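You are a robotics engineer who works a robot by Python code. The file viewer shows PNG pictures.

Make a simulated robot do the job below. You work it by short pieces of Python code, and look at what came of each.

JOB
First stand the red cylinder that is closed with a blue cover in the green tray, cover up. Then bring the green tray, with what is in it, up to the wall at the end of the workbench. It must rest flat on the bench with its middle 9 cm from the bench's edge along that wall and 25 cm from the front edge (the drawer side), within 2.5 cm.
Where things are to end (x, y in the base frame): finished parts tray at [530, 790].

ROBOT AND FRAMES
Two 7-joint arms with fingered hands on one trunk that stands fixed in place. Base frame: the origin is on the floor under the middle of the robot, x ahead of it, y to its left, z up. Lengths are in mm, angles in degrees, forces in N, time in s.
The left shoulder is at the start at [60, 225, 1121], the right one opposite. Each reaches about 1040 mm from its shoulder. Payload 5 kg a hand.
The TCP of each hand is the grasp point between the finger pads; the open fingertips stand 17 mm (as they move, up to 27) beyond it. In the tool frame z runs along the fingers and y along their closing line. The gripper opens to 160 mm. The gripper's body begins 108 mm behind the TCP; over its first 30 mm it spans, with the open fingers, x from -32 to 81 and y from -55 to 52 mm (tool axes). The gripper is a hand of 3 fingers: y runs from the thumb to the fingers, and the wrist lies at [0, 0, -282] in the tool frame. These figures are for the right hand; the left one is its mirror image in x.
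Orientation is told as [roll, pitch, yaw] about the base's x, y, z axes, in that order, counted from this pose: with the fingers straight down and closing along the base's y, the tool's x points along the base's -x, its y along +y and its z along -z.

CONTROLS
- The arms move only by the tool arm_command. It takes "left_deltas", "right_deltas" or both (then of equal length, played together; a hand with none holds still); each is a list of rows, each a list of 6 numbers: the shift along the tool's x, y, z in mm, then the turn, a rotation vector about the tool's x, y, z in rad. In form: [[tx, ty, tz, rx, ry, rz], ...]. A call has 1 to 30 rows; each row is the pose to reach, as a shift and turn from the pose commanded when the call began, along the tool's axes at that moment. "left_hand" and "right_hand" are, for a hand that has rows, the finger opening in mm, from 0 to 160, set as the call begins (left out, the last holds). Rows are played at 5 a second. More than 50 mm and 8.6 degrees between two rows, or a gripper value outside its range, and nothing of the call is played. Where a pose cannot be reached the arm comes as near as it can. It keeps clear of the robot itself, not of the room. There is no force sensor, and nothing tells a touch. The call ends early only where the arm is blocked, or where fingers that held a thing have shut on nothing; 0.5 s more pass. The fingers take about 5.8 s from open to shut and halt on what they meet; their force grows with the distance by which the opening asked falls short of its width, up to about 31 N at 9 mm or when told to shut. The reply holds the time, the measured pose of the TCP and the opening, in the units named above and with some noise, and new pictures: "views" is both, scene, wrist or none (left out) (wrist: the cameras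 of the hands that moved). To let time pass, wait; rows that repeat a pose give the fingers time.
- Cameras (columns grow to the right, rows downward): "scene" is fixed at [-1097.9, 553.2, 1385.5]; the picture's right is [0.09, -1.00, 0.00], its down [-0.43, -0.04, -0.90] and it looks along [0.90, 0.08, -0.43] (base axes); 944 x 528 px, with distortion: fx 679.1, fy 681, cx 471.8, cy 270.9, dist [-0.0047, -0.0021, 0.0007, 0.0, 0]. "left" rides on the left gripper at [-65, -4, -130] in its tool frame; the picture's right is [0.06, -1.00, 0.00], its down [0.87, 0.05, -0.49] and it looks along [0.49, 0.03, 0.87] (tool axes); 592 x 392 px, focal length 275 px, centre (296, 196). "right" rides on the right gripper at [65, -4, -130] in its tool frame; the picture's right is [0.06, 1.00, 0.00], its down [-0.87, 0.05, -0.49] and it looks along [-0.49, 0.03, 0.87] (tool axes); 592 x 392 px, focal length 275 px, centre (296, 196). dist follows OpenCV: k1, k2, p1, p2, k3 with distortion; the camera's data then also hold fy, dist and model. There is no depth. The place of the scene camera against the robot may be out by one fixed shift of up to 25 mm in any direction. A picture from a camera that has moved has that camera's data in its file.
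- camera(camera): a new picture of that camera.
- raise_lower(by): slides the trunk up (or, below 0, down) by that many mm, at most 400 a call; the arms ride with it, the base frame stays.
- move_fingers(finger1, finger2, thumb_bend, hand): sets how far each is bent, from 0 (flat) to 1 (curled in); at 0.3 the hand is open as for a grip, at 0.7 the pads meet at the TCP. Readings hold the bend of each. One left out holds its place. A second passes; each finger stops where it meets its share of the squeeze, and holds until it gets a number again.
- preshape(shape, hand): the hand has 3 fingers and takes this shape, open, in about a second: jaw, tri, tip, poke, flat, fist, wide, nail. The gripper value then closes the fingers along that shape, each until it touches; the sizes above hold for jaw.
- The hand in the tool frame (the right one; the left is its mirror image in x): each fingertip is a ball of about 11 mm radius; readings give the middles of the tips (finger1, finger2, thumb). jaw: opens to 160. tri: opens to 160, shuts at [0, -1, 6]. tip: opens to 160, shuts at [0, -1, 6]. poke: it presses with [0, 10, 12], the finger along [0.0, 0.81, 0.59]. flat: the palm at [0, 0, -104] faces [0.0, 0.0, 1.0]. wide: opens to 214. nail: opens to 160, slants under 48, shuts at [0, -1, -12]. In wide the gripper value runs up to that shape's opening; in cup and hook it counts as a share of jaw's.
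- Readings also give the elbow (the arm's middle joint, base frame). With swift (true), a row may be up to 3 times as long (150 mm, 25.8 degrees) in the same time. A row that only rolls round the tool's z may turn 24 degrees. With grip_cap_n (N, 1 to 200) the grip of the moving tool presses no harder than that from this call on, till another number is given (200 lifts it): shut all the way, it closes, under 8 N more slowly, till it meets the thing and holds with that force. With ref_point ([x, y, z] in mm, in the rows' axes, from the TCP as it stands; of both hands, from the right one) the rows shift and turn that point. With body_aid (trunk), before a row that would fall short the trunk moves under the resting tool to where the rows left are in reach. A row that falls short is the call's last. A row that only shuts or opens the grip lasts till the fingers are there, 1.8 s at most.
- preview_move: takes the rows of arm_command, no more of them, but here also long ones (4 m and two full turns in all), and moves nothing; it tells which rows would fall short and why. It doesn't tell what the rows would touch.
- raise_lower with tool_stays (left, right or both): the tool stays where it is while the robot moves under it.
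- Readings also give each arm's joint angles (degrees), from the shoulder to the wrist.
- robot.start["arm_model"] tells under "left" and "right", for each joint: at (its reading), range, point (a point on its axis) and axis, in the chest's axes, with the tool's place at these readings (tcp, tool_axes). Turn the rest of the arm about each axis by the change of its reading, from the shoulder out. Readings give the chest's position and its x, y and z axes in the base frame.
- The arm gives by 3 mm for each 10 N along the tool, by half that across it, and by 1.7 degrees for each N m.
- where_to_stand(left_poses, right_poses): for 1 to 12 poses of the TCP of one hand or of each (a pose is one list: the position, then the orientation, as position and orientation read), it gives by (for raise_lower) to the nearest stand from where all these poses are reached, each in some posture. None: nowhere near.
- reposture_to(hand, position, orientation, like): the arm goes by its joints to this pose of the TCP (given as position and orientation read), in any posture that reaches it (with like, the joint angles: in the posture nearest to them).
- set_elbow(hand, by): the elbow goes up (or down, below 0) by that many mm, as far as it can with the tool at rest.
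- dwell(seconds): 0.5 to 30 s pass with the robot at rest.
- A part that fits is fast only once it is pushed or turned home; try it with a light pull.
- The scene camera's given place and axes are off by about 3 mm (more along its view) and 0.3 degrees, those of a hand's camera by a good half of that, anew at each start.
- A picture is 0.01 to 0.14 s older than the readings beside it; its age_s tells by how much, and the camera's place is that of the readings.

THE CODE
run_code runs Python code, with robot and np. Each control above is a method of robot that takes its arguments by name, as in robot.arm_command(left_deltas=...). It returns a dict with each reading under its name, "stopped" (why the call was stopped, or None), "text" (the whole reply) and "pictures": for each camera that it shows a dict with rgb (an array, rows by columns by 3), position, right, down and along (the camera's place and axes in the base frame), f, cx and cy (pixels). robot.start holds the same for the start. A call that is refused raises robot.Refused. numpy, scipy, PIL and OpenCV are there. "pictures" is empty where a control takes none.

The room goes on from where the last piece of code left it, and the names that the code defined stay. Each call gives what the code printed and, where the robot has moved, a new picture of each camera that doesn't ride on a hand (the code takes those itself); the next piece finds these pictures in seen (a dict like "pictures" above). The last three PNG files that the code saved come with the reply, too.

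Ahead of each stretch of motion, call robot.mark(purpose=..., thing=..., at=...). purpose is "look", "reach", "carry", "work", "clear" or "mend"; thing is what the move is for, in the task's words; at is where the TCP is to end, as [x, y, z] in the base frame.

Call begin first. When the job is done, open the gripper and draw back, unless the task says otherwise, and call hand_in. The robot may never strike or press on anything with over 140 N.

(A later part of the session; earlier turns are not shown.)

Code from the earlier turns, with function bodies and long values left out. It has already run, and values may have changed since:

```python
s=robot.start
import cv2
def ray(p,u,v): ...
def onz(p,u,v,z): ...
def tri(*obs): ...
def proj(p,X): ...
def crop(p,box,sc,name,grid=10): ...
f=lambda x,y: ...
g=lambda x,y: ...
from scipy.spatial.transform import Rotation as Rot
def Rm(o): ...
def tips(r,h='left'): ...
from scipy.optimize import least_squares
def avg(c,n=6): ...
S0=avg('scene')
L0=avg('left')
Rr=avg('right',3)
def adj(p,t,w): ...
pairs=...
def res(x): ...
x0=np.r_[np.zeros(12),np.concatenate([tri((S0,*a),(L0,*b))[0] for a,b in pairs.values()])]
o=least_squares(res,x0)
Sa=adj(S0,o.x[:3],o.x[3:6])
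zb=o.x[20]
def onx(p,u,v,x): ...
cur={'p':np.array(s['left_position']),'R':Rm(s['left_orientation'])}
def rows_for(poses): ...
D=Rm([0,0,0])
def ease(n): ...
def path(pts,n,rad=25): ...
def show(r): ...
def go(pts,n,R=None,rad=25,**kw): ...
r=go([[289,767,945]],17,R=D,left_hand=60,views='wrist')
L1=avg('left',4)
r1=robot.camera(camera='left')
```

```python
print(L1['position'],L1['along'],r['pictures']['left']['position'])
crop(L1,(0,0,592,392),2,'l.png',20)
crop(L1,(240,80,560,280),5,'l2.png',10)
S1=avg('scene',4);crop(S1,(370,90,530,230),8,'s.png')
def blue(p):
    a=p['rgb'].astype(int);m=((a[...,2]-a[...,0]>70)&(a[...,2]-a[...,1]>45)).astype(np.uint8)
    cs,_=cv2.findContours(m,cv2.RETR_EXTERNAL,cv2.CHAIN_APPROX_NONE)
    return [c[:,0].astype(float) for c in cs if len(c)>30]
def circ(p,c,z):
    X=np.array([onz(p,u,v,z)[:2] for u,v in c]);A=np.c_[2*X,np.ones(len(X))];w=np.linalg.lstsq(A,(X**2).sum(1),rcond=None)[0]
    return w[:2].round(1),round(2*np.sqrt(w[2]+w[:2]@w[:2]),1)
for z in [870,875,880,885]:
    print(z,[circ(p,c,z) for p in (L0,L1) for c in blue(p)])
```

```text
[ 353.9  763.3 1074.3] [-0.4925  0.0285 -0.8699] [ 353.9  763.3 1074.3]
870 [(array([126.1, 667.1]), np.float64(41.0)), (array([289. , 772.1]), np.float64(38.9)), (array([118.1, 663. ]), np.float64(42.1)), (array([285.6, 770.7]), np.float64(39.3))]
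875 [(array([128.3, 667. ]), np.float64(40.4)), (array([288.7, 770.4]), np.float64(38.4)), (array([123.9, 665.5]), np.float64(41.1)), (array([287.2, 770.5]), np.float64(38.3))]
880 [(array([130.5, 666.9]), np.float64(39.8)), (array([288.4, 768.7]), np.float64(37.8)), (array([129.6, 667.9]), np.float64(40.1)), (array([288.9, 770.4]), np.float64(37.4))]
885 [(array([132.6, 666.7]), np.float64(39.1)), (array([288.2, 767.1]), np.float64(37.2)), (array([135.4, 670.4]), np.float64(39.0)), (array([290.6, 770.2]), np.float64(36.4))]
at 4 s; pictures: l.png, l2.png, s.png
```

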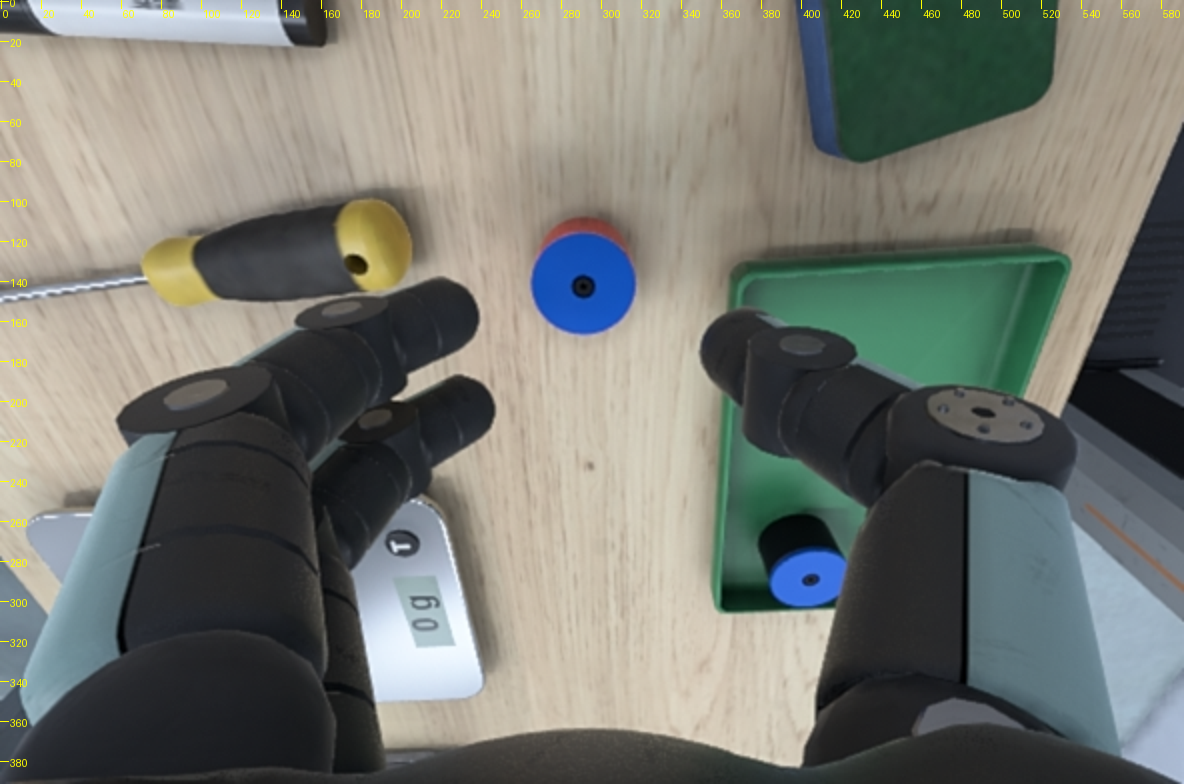

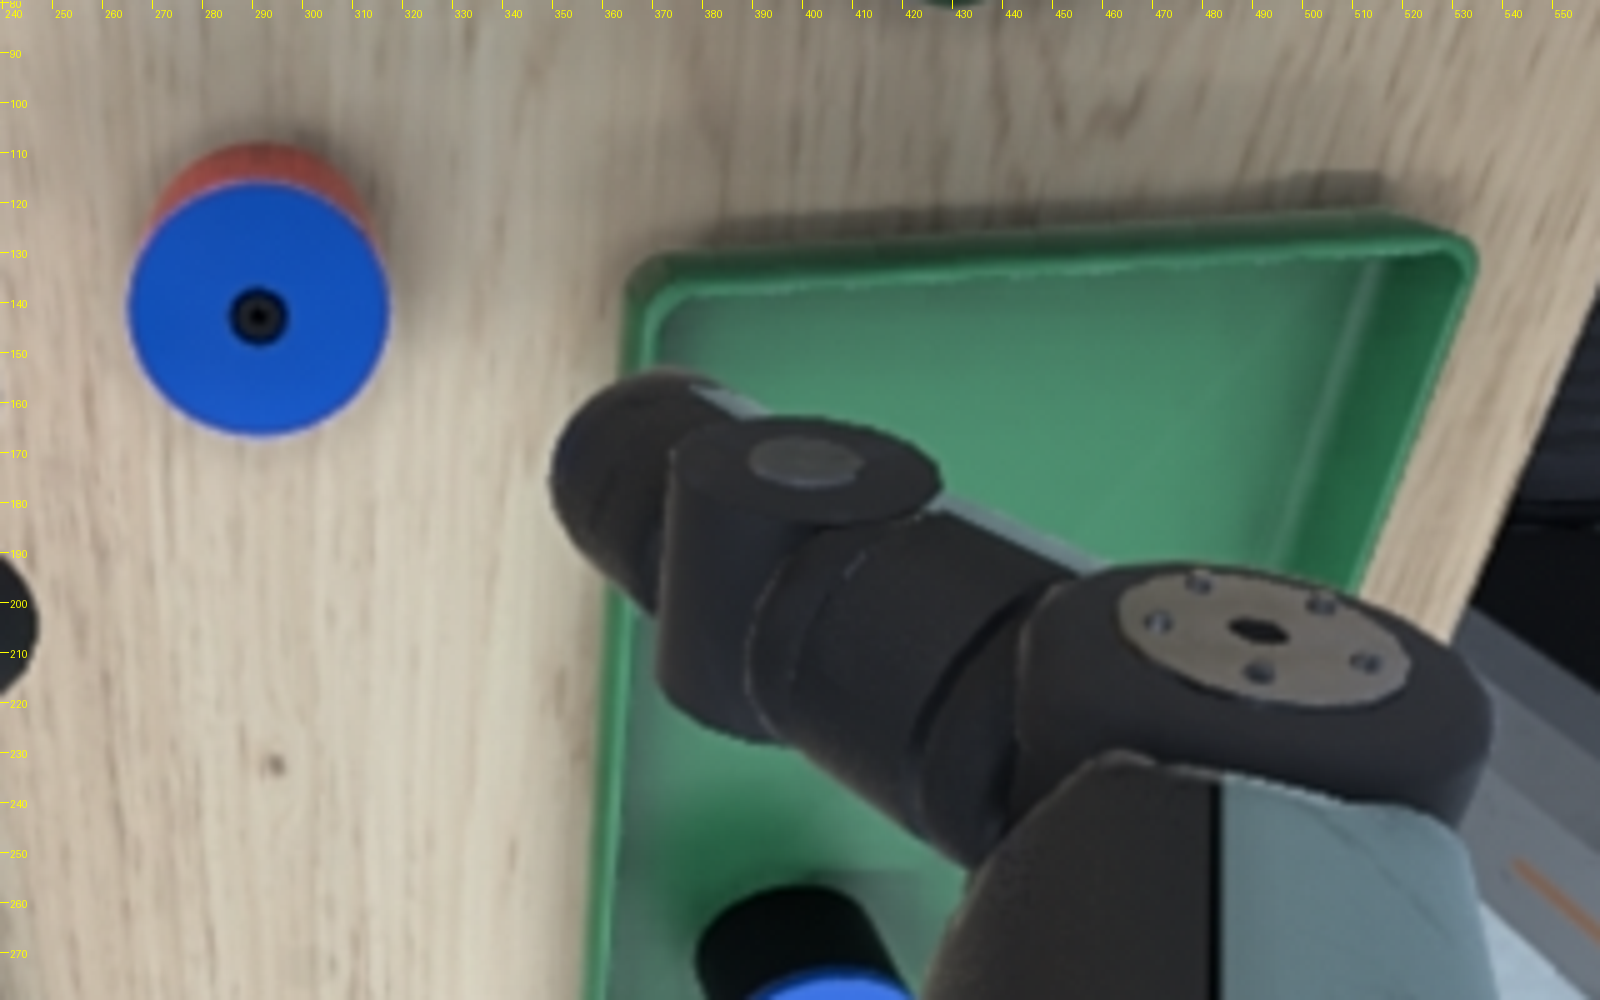

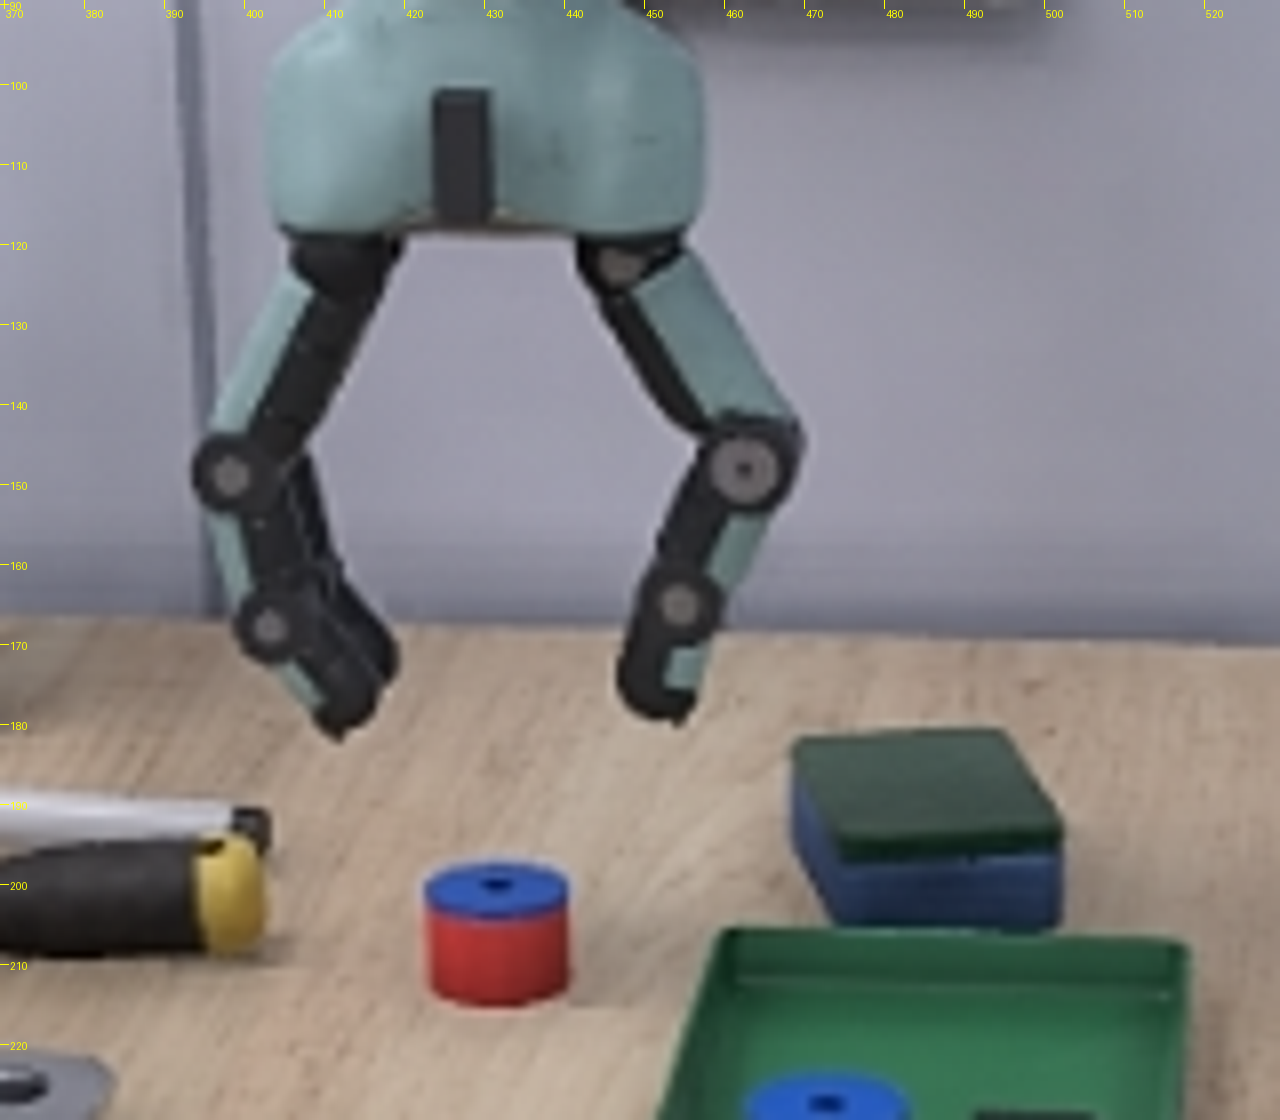

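```python
print('knot',tri((L0,211.5,124),(L1,294.3,232.4)))
robot.mark(purpose='reach',thing='red cylinder with the blue cover',at=[288,770,875])
r=go([[288.3,769.5,875]],7)
r=robot.arm_command(left_deltas=[[0]*6],left_hand=0,grip_cap_n=14,views='wrist');show(r)
crop(r['pictures']['left'],(0,0,592,392),2,'l.png',20)
crop(avg('scene',2),(370,110,530,250),8,'s.png')
```

```text
knot (array([185. , 774.6, 850.1]), [0.4, 0.4])
{'stopped': None, 'time_s': 5.7, 'left_position': [288.6, 769.2, 872.9], 'left_orientation': [-0.2, 0.1, 0.0], 'left_grip_width': 58.8, 'left_fingertips': [[-15.2, 39.9, 7.1], [14.8, 39.9, 6.9], [0.4, -42.9, 5.5]], 'left_bend': [0.55, 0.55, 0.55], 'left_elbow': [155.4, 523.4, 1375.8]}
{'stopped': None, 'time_s': 7.4, 'left_position': [288.7, 769.1, 873.0], 'left_orientation': [-0.1, 0.0, 0.0], 'left_grip_width': 30.9, 'left_fingertips': [[-14.7, 27.0, 7.1], [15.7, 24.7, 6.3], [-0.1, -26.5, 4.7]], 'left_bend': [0.62, 0.63, 0.62], 'left_elbow': [155.4, 523.4, 1375.8]}
at 7 s; pictures: scene, l.png, s.png
```

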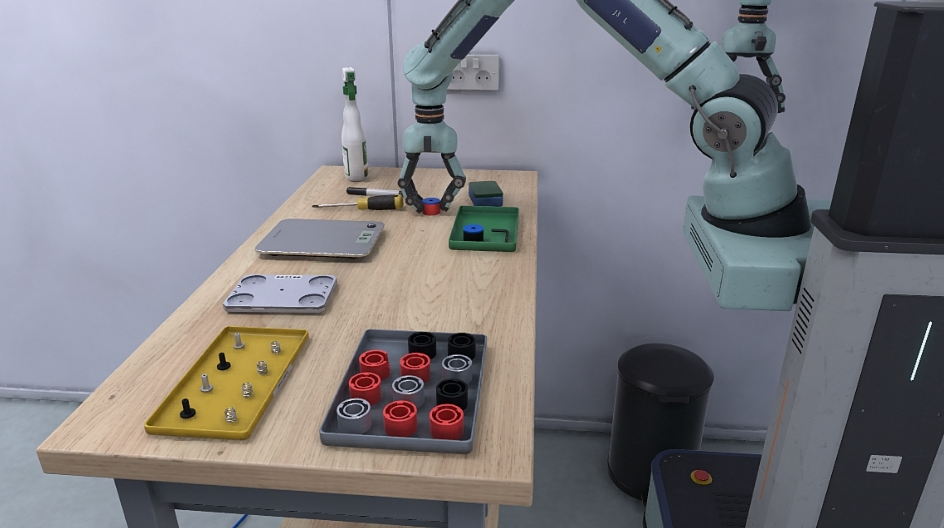

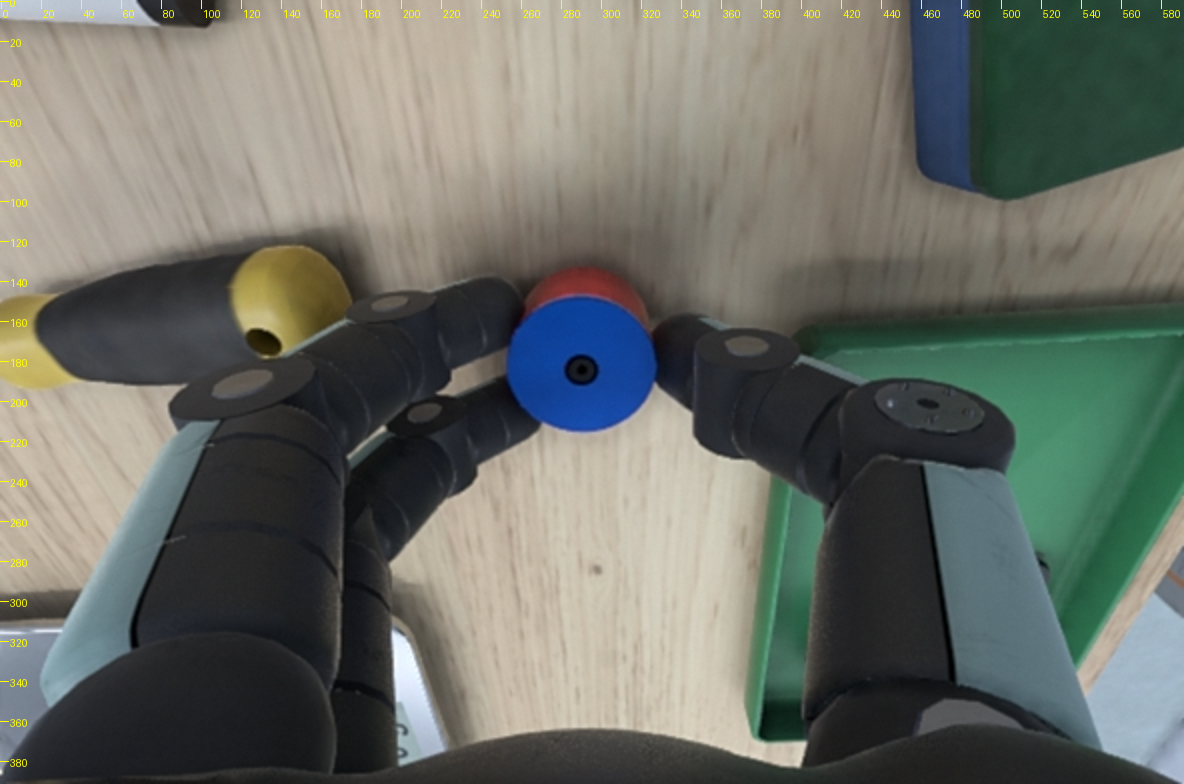

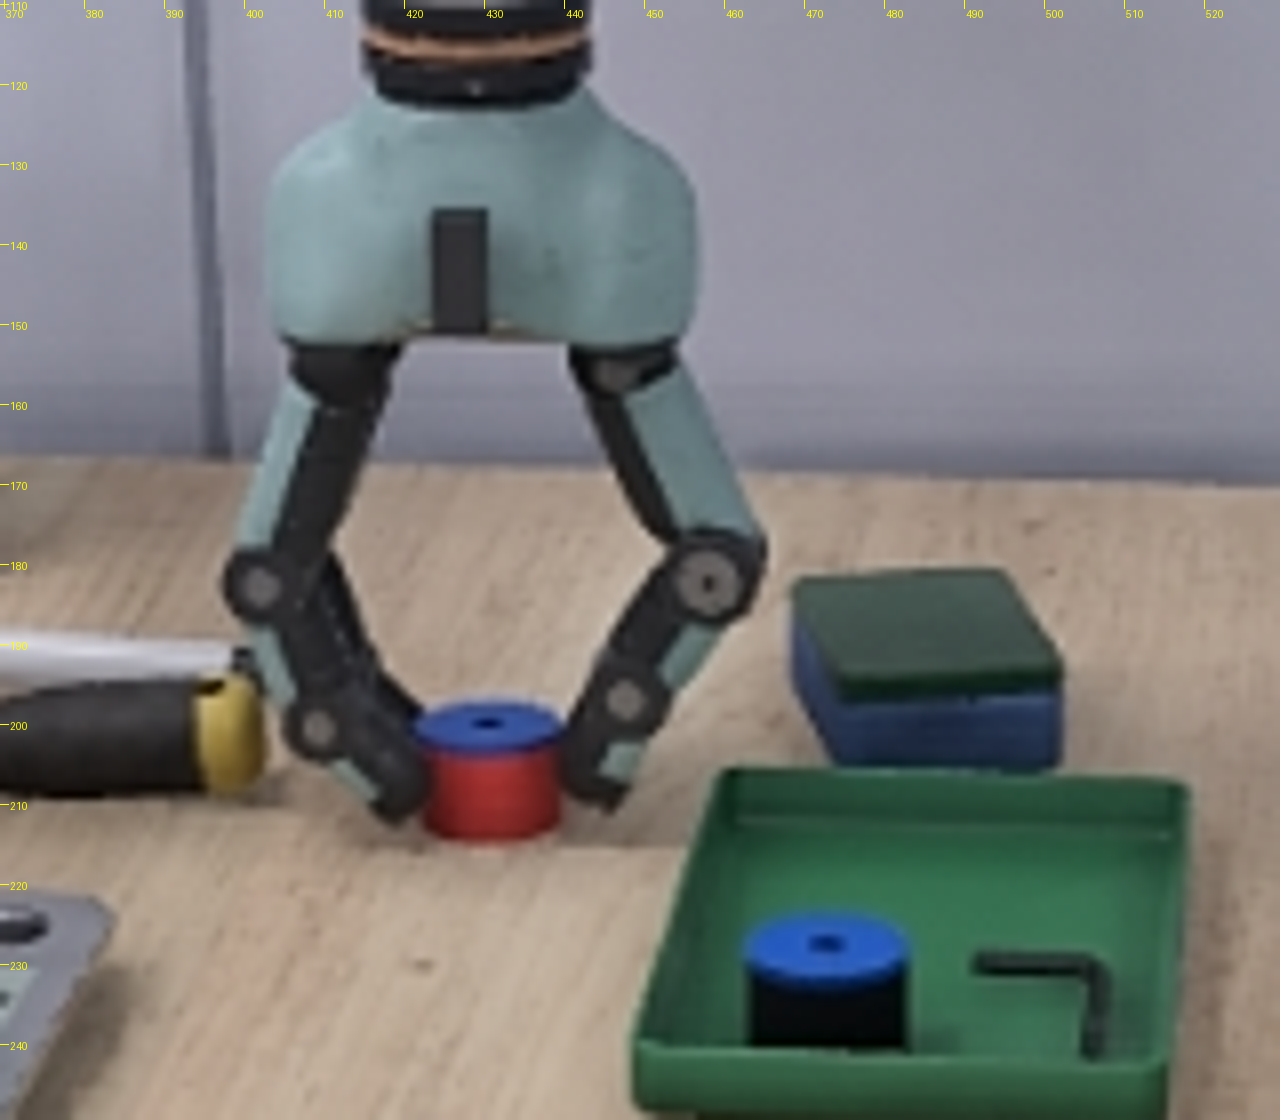

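```python
Lg=r['pictures']['left']
robot.mark(purpose='carry',thing='red cylinder with the blue cover',at=[238,646,877.5])
r=go([[288.3,769.5,925],[238,646,925],[238,646,877.5]],19,rad=28,views='wrist')
L2=r['pictures']['left']
for p in (Lg,L2): print([(c.mean(0).round(1),len(c)) for c in blue(p)])
crop(L2,(0,0,592,392),2,'l.png',20)
crop(avg('scene',2),(410,130,570,270),8,'s.png')
```

```text
{'stopped': None, 'time_s': 11.5, 'left_position': [236.0, 644.1, 879.7], 'left_orientation': [0.1, -0.1, -0.1], 'left_grip_width': 28.8, 'left_fingertips': [[-15.0, 27.7, 6.4], [14.6, 20.7, 4.3], [-1.0, -26.1, 5.9]], 'left_bend': [0.61, 0.65, 0.63], 'left_elbow': [118.2, 460.2, 1442.9]}
[(array([290. , 181.9]), 200)]
[(array([277.8, 314.8]), 133), (array([289.8, 172.6]), 201)]
at 12 s; pictures: scene, l.png, s.png
```

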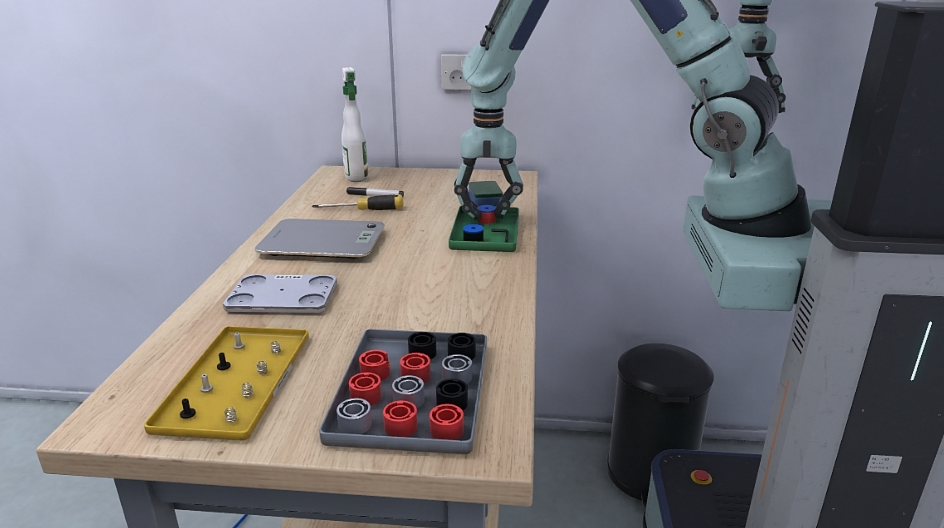

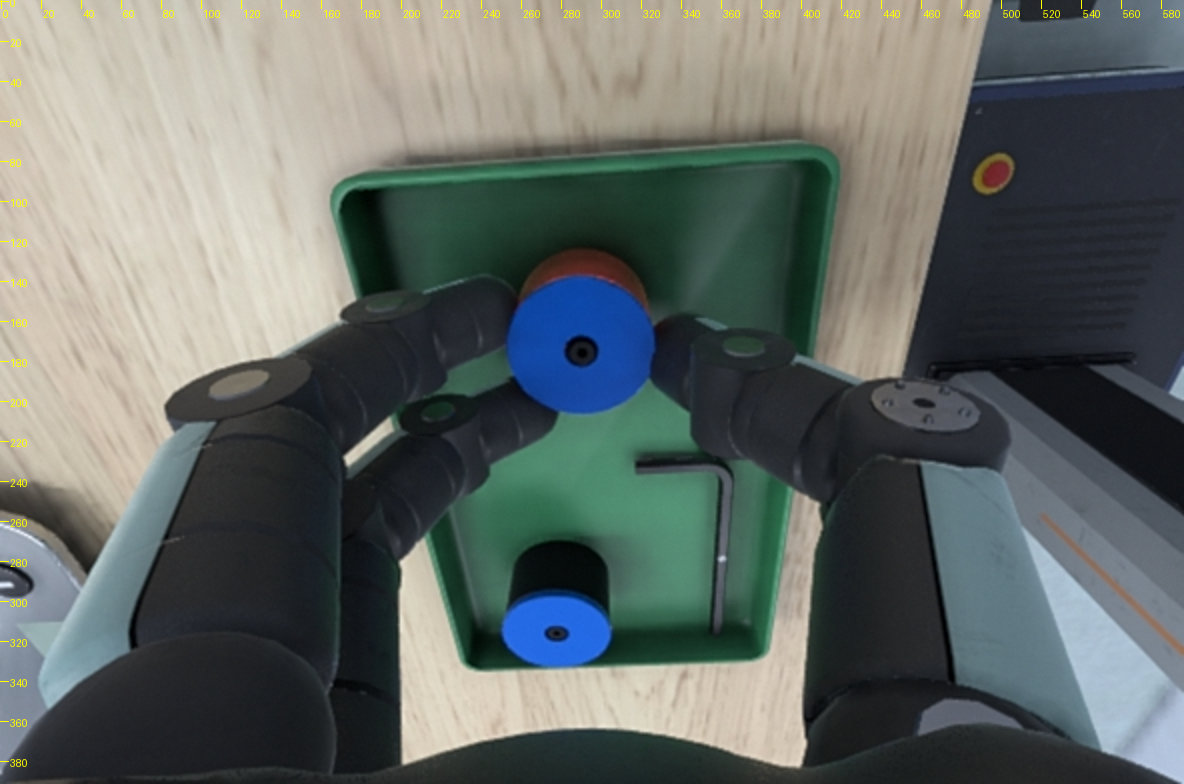

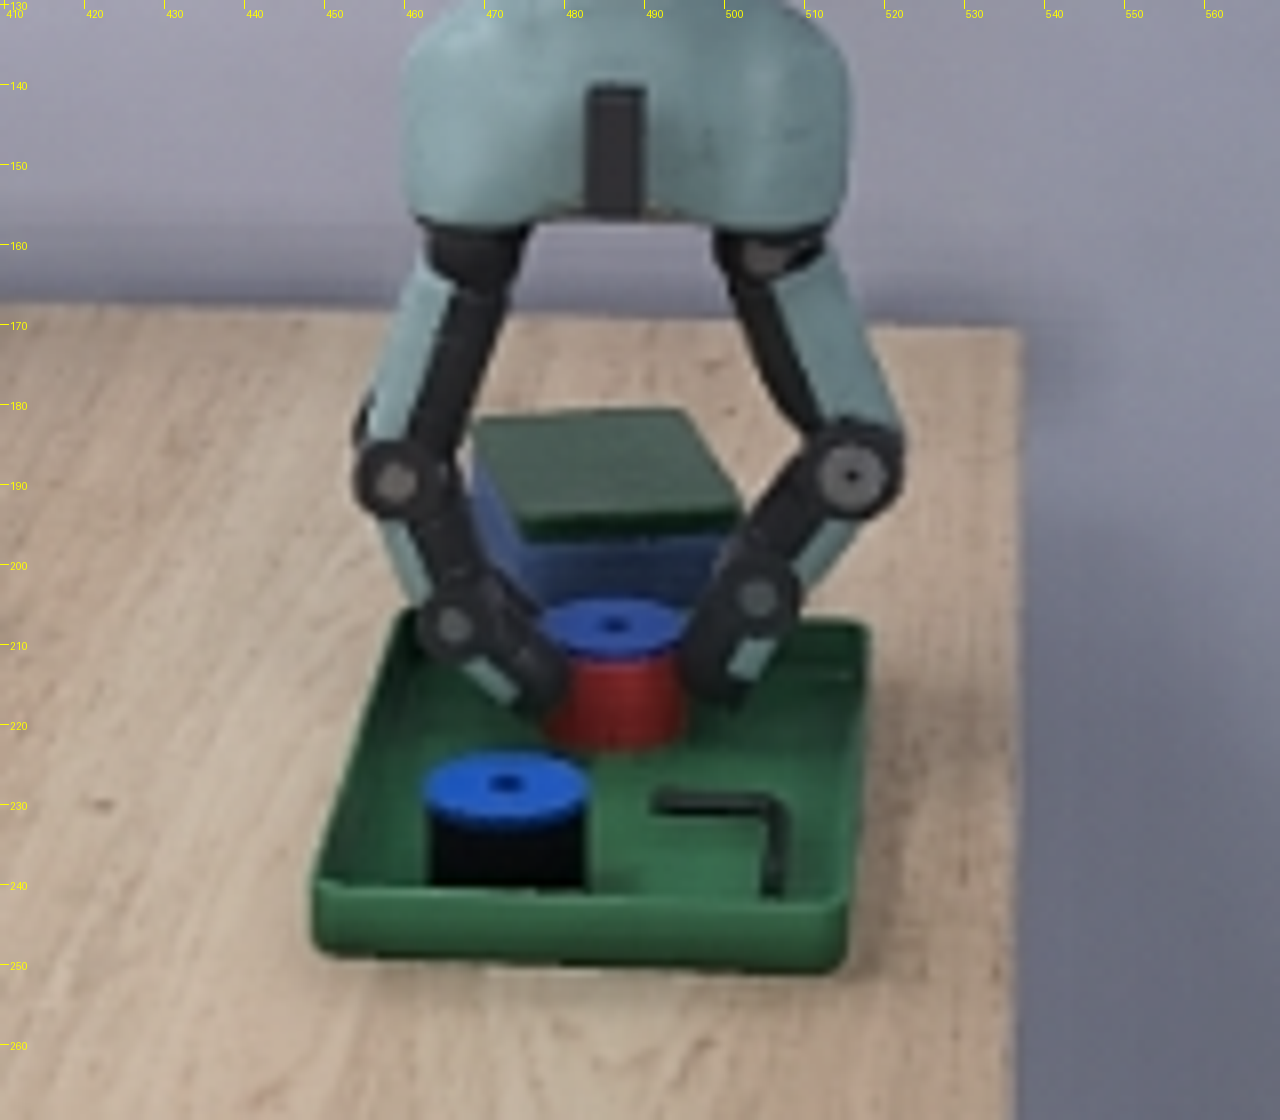

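```python
L3=avg('left',3);print(L2['position'],L3['position'],Lg['position'])
for z in [876,878,880,882,884,886]:
    print(z,[circ(p,c,z) for p in (Lg,L3) for c in blue(p)])
print('hexend',tri((L0,319,118.1),(L3,317,231.3)))
crop(L3,(150,50,450,350),4,'l.png',10)
```

```text
[ 302.1  641.  1011.1] [ 302.1  641.  1011.1] [ 353.5  766.7 1003.2]
876 [(array([288.7, 773.7]), np.float64(38.3)), (array([124.8, 666.2]), np.float64(41.3)), (array([239.7, 648.7]), np.float64(39.7))]
878 [(array([289.7, 773.6]), np.float64(37.7)), (array([127.4, 665.8]), np.float64(40.7)), (array([240.6, 648.6]), np.float64(39.1))]
880 [(array([290.7, 773.5]), np.float64(37.1)), (array([130. , 665.4]), np.float64(40.1)), (array([241.6, 648.5]), np.float64(38.5))]
882 [(array([291.7, 773.4]), np.float64(36.5)), (array([132.6, 665.1]), np.float64(39.5)), (array([242.5, 648.4]), np.float64(38.0))]
884 [(array([292.8, 773.3]), np.float64(35.9)), (array([135.3, 664.7]), np.float64(38.9)), (array([243.4, 648.2]), np.float64(37.4))]
886 [(array([293.8, 773.2]), np.float64(35.3)), (array([137.9, 664.3]), np.float64(38.2)), (array([244.3, 648.1]), np.float64(36.8))]
hexend (array([185. , 634.6, 854.7]), [0.5, 0.5])
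at 12 s; pictures: l.png
```

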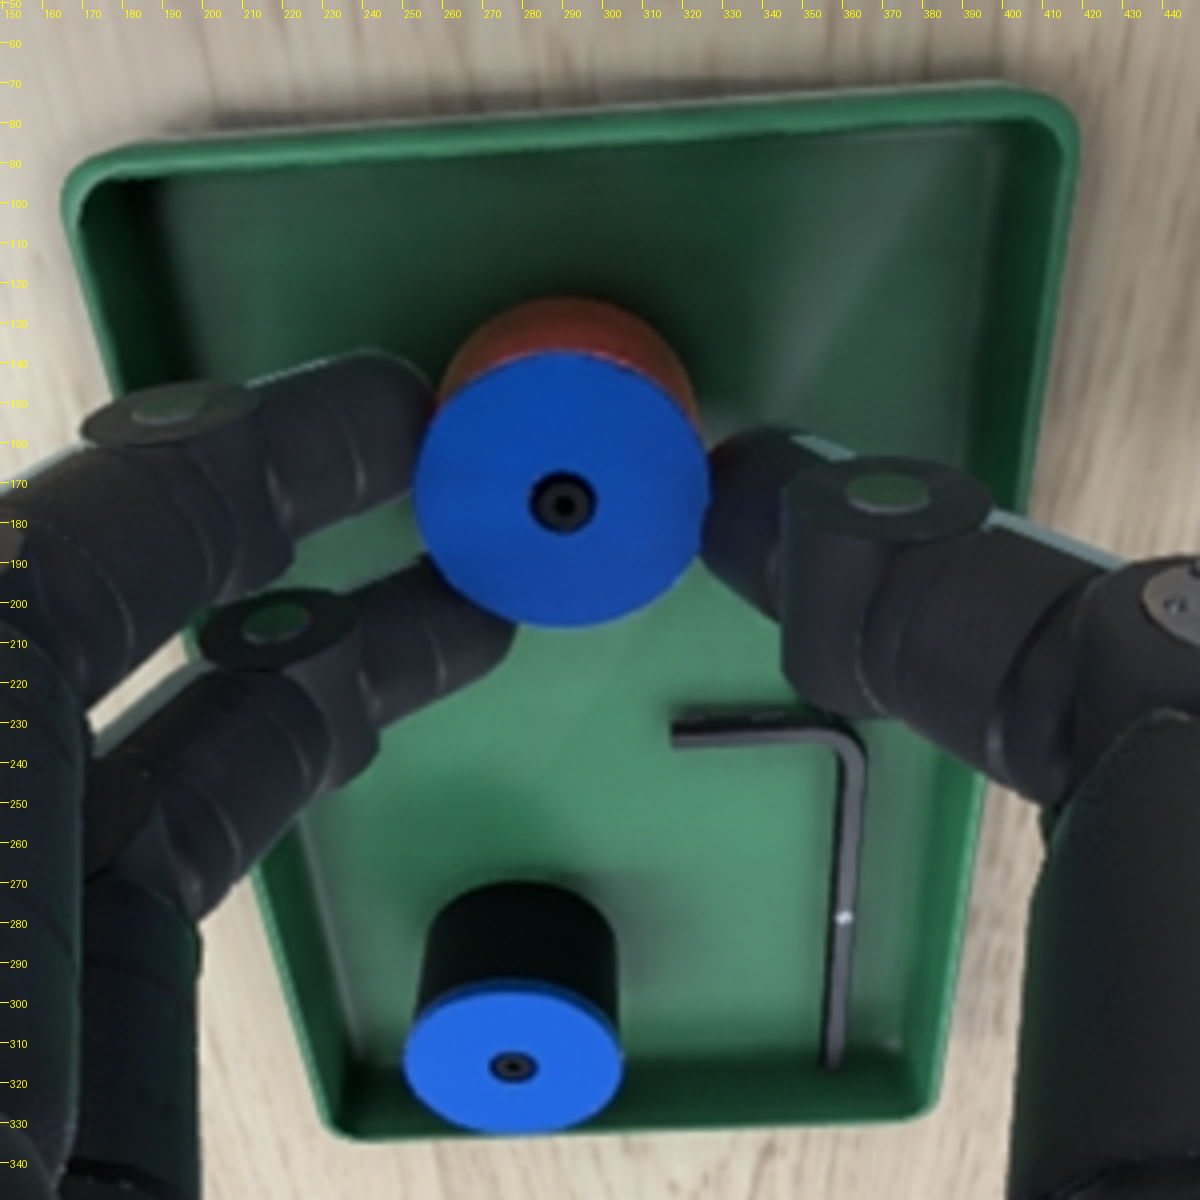

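```python
for uv in [(162,88),(420.5,72),(383,329),(231,334.8)]: print('tray',onz(L3,*uv,870).round(1))
robot.mark(purpose='carry',thing='red cylinder with the blue cover',at=[238,646,874.8])
r=go([[238,646,874.8]],1)
robot.mark(purpose='clear',thing='red cylinder with the blue cover',at=[238,646,874.8])
r=robot.arm_command(left_deltas=[[0]*6],left_hand=47,views='wrist');show(r)
crop(r['pictures']['left'],(150,50,450,350),3,'l.png',20)
print([circ(r['pictures']['left'],c,880) for c in blue(r['pictures']['left'])])
```

```text
tray [286.6 707.4 870. ]
tray [286. 584. 870.]
tray [ 95.5 583.9 870. ]
tray [ 95.1 708.1 870. ]
{'stopped': None, 'time_s': 12.1, 'left_position': [237.3, 644.2, 878.1], 'left_orientation': [0.1, -0.1, -0.1], 'left_grip_width': 28.8, 'left_fingertips': [[-15.0, 27.7, 6.4], [14.6, 20.7, 4.3], [-1.0, -26.1, 5.9]], 'left_bend': [0.61, 0.65, 0.63], 'left_elbow': [115.5, 458.6, 1443.9]}
{'stopped': None, 'time_s': 13.5, 'left_position': [238.3, 646.2, 873.7], 'left_orientation': [0.0, 0.0, 0.0], 'left_grip_width': 47.8, 'left_fingertips': [[-15.0, 34.8, 6.2], [14.7, 33.2, 5.9], [-0.3, -36.3, 4.2]], 'left_bend': [0.58, 0.58, 0.58], 'left_elbow': [121.2, 465.2, 1438.4]}
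[(array([130.7, 665.1]), np.float64(39.8)), (array([241.9, 647.9]), np.float64(38.3))]
at 14 s; pictures: scene, l.png
```

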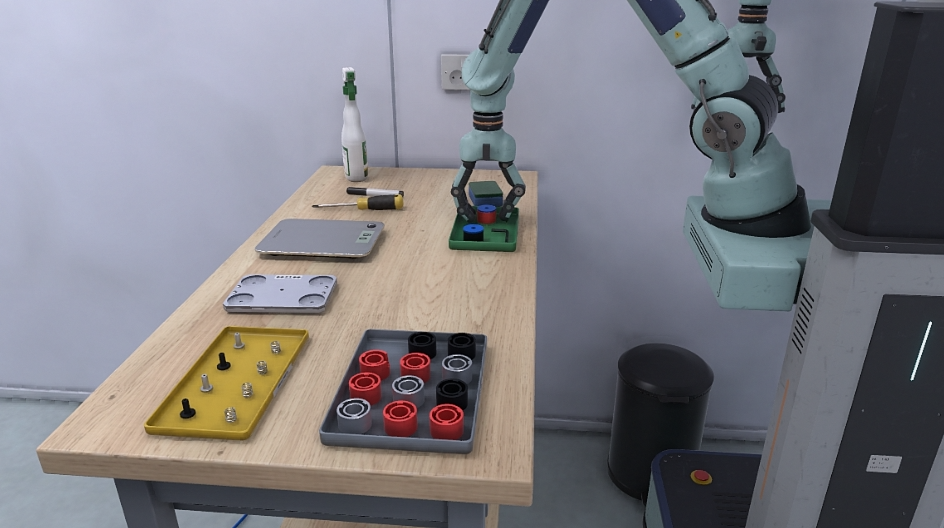

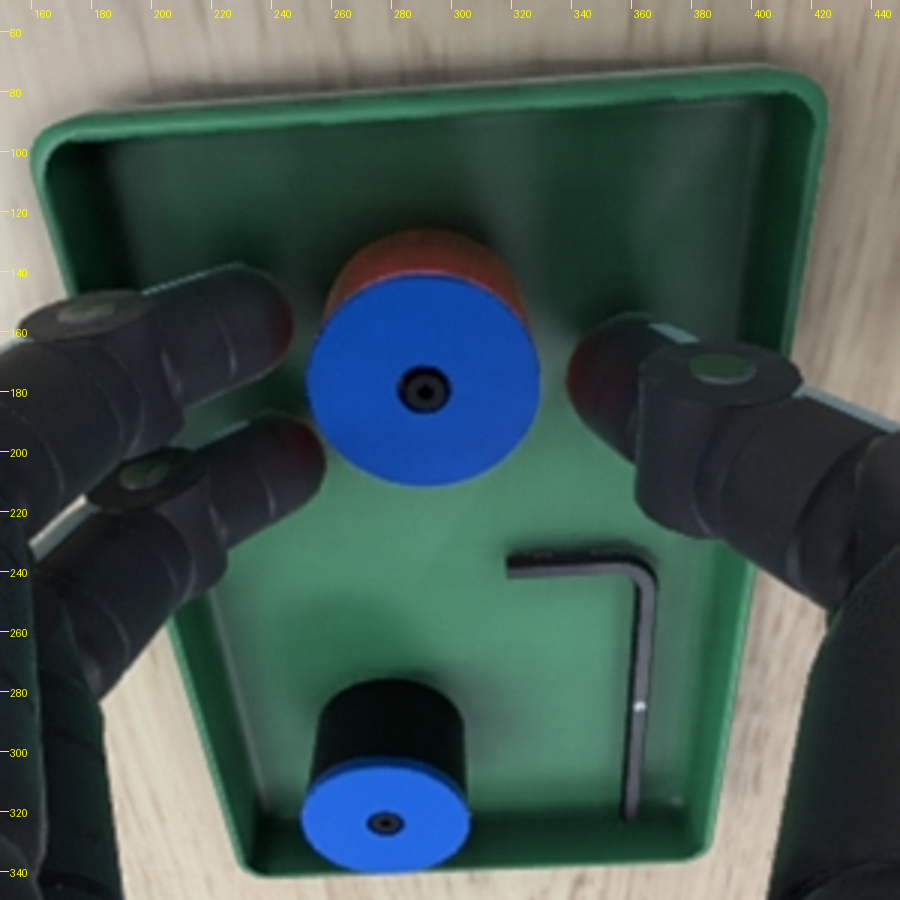

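```python
robot.mark(purpose='reach',thing='green tray',at=[188,646.5,872])
ps=[[238,646,883],[237.5,646,893],[235.5,646,901]]+[[235.5-47.5*e,646+.5*e,901+5*np.sin(np.pi*e)-3*e] for e in np.sin(np.arange(1,15)/14*np.pi/2)]
r=robot.arm_command(left_deltas=rows_for([(p,D) for p in ps]),left_hand=146,views='wrist');cur['p']=np.array(ps[-1]);show(r)
L4=avg('left',3)
crop(L4,(0,0,592,392),2,'l.png',20)
crop(avg('scene',3),(410,130,570,270),8,'s.png')
```

```text
{'stopped': None, 'time_s': 17.1, 'left_position': [188.3, 646.2, 896.2], 'left_orientation': [0.0, 0.0, 0.0], 'left_grip_width': 146.6, 'left_fingertips': [[-14.4, 84.1, 6.6], [14.6, 83.4, 7.3], [-0.5, -85.3, 4.3]], 'left_bend': [0.33, 0.34, 0.34], 'left_elbow': [95.4, 447.5, 1456.7]}
at 17 s; pictures: scene, l.png, s.png
```

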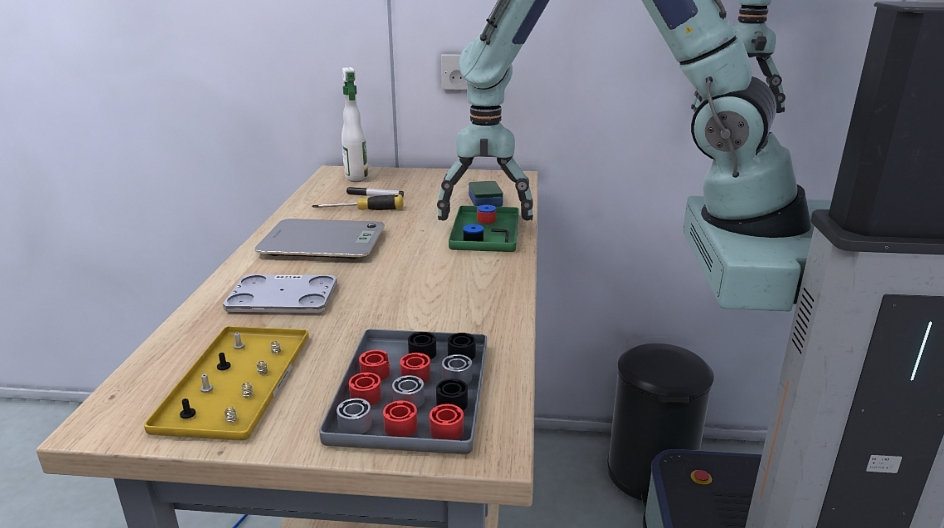

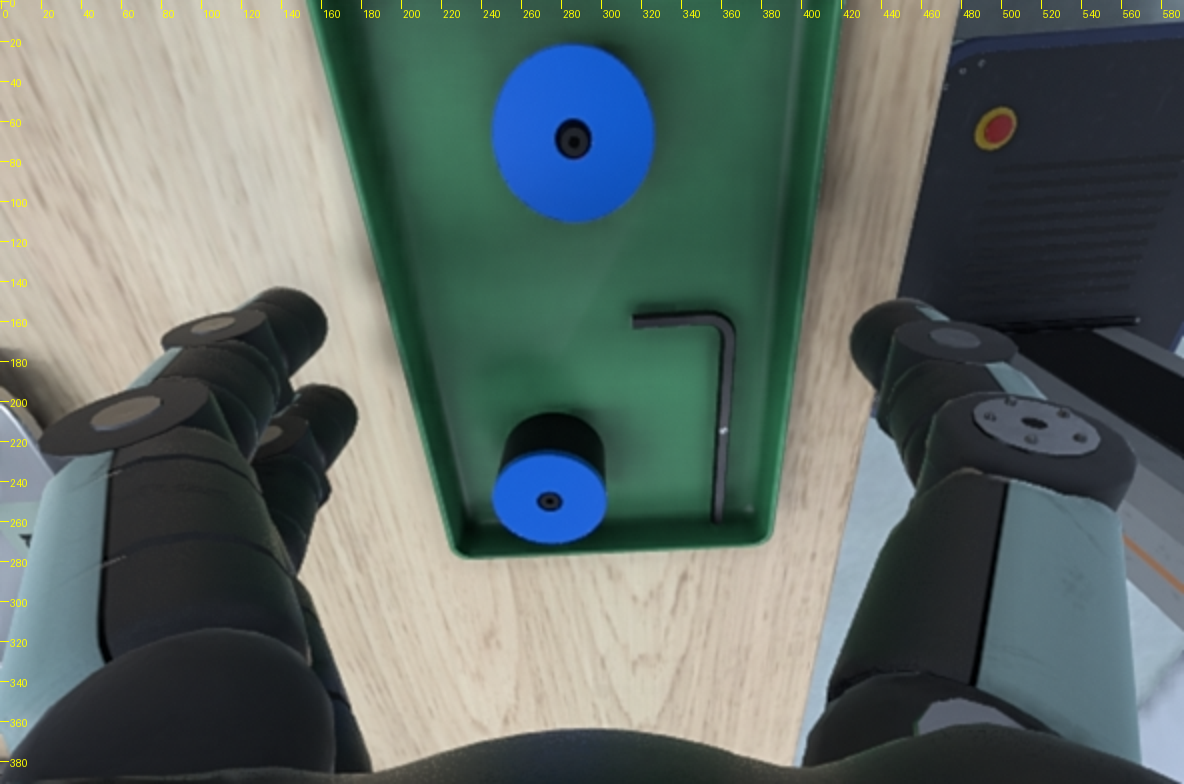

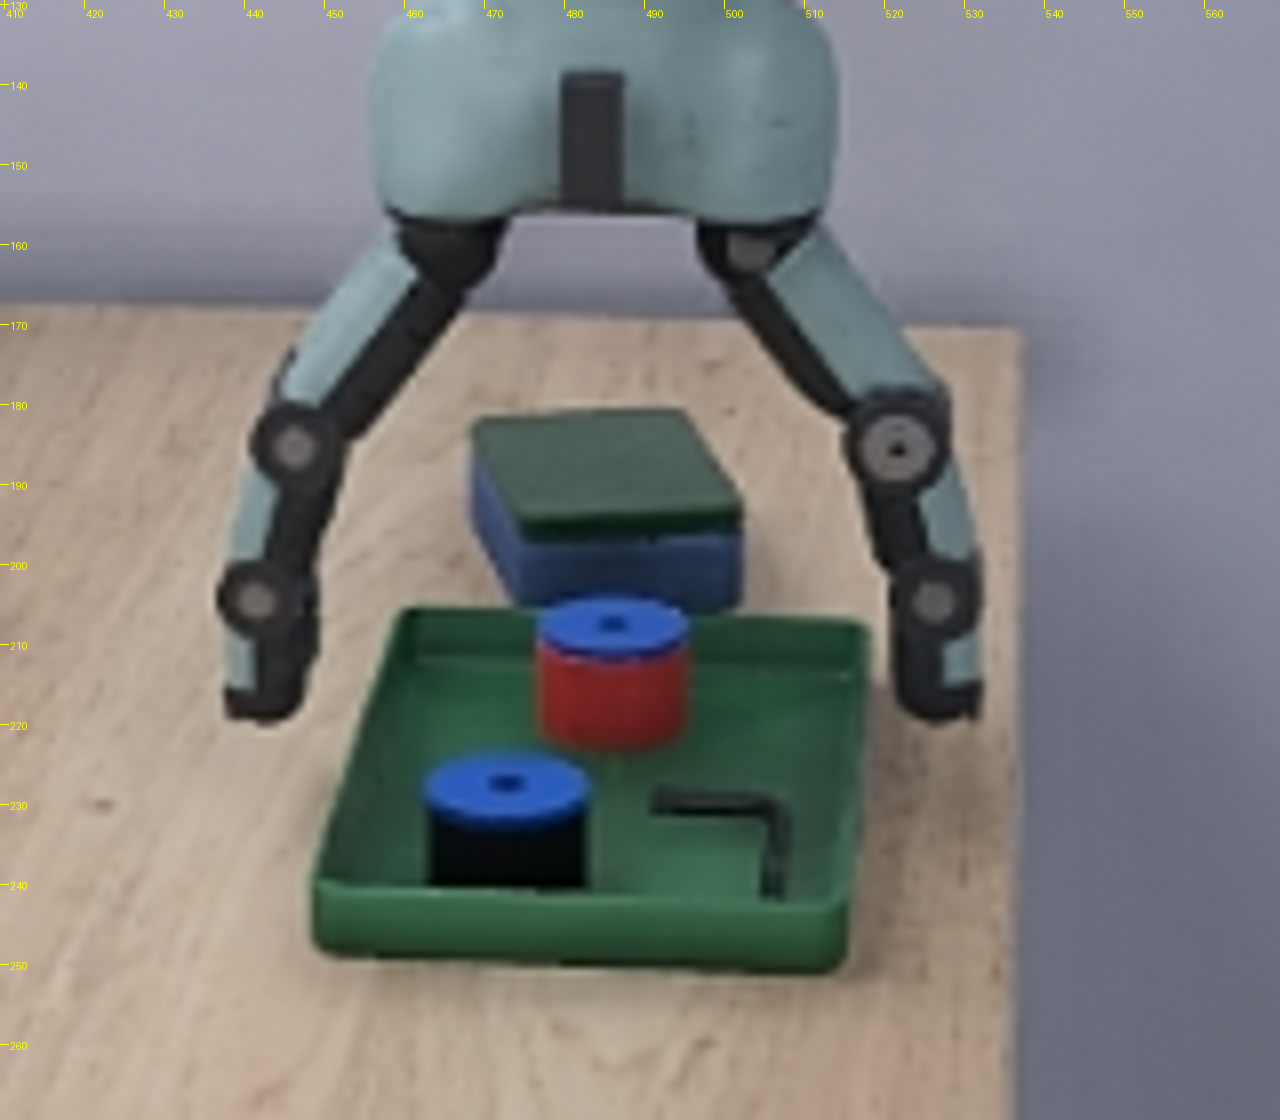

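```python
G=Rm([0.8,0,0])
robot.mark(purpose='reach',thing='green tray',at=[188,646.5,870])
r=go([[188,646.5,870]],5,R=G)
if r['left_position'][2]<870.3:
    r=robot.arm_command(left_deltas=[[0]*6],left_hand=100,grip_cap_n=22,views='wrist');show(r)
print(tips(r).round(1))
L5=avg('left',2);S5=avg('scene',3)
crop(L5,(0,0,592,392),2,'l.png',20)
crop(S5,(410,130,570,270),8,'s.png')
```

```text
{'stopped': None, 'time_s': 18.4, 'left_position': [187.3, 646.1, 867.8], 'left_orientation': [0.9, 0.2, 0.0], 'left_grip_width': 146.6, 'left_fingertips': [[-14.4, 84.1, 6.6], [14.6, 83.4, 7.3], [-0.5, -85.3, 4.3]], 'left_bend': [0.33, 0.34, 0.34], 'left_elbow': [104.3, 461.9, 1446.3]}
{'stopped': None, 'time_s': 19.9, 'left_position': [187.5, 646.3, 868.1], 'left_orientation': [0.9, 0.2, 0.0], 'left_grip_width': 125.0, 'left_fingertips': [[-15.4, 70.9, 6.6], [15.4, 70.6, 6.8], [0.3, -74.7, 5.4]], 'left_bend': [0.4, 0.4, 0.39], 'left_elbow': [104.3, 461.9, 1446.3]}
[[202.9 717.3 862.6]
 [172.1 717.  862.5]
 [187.2 571.7 861.5]]
at 20 s; pictures: scene, l.png, s.png
```

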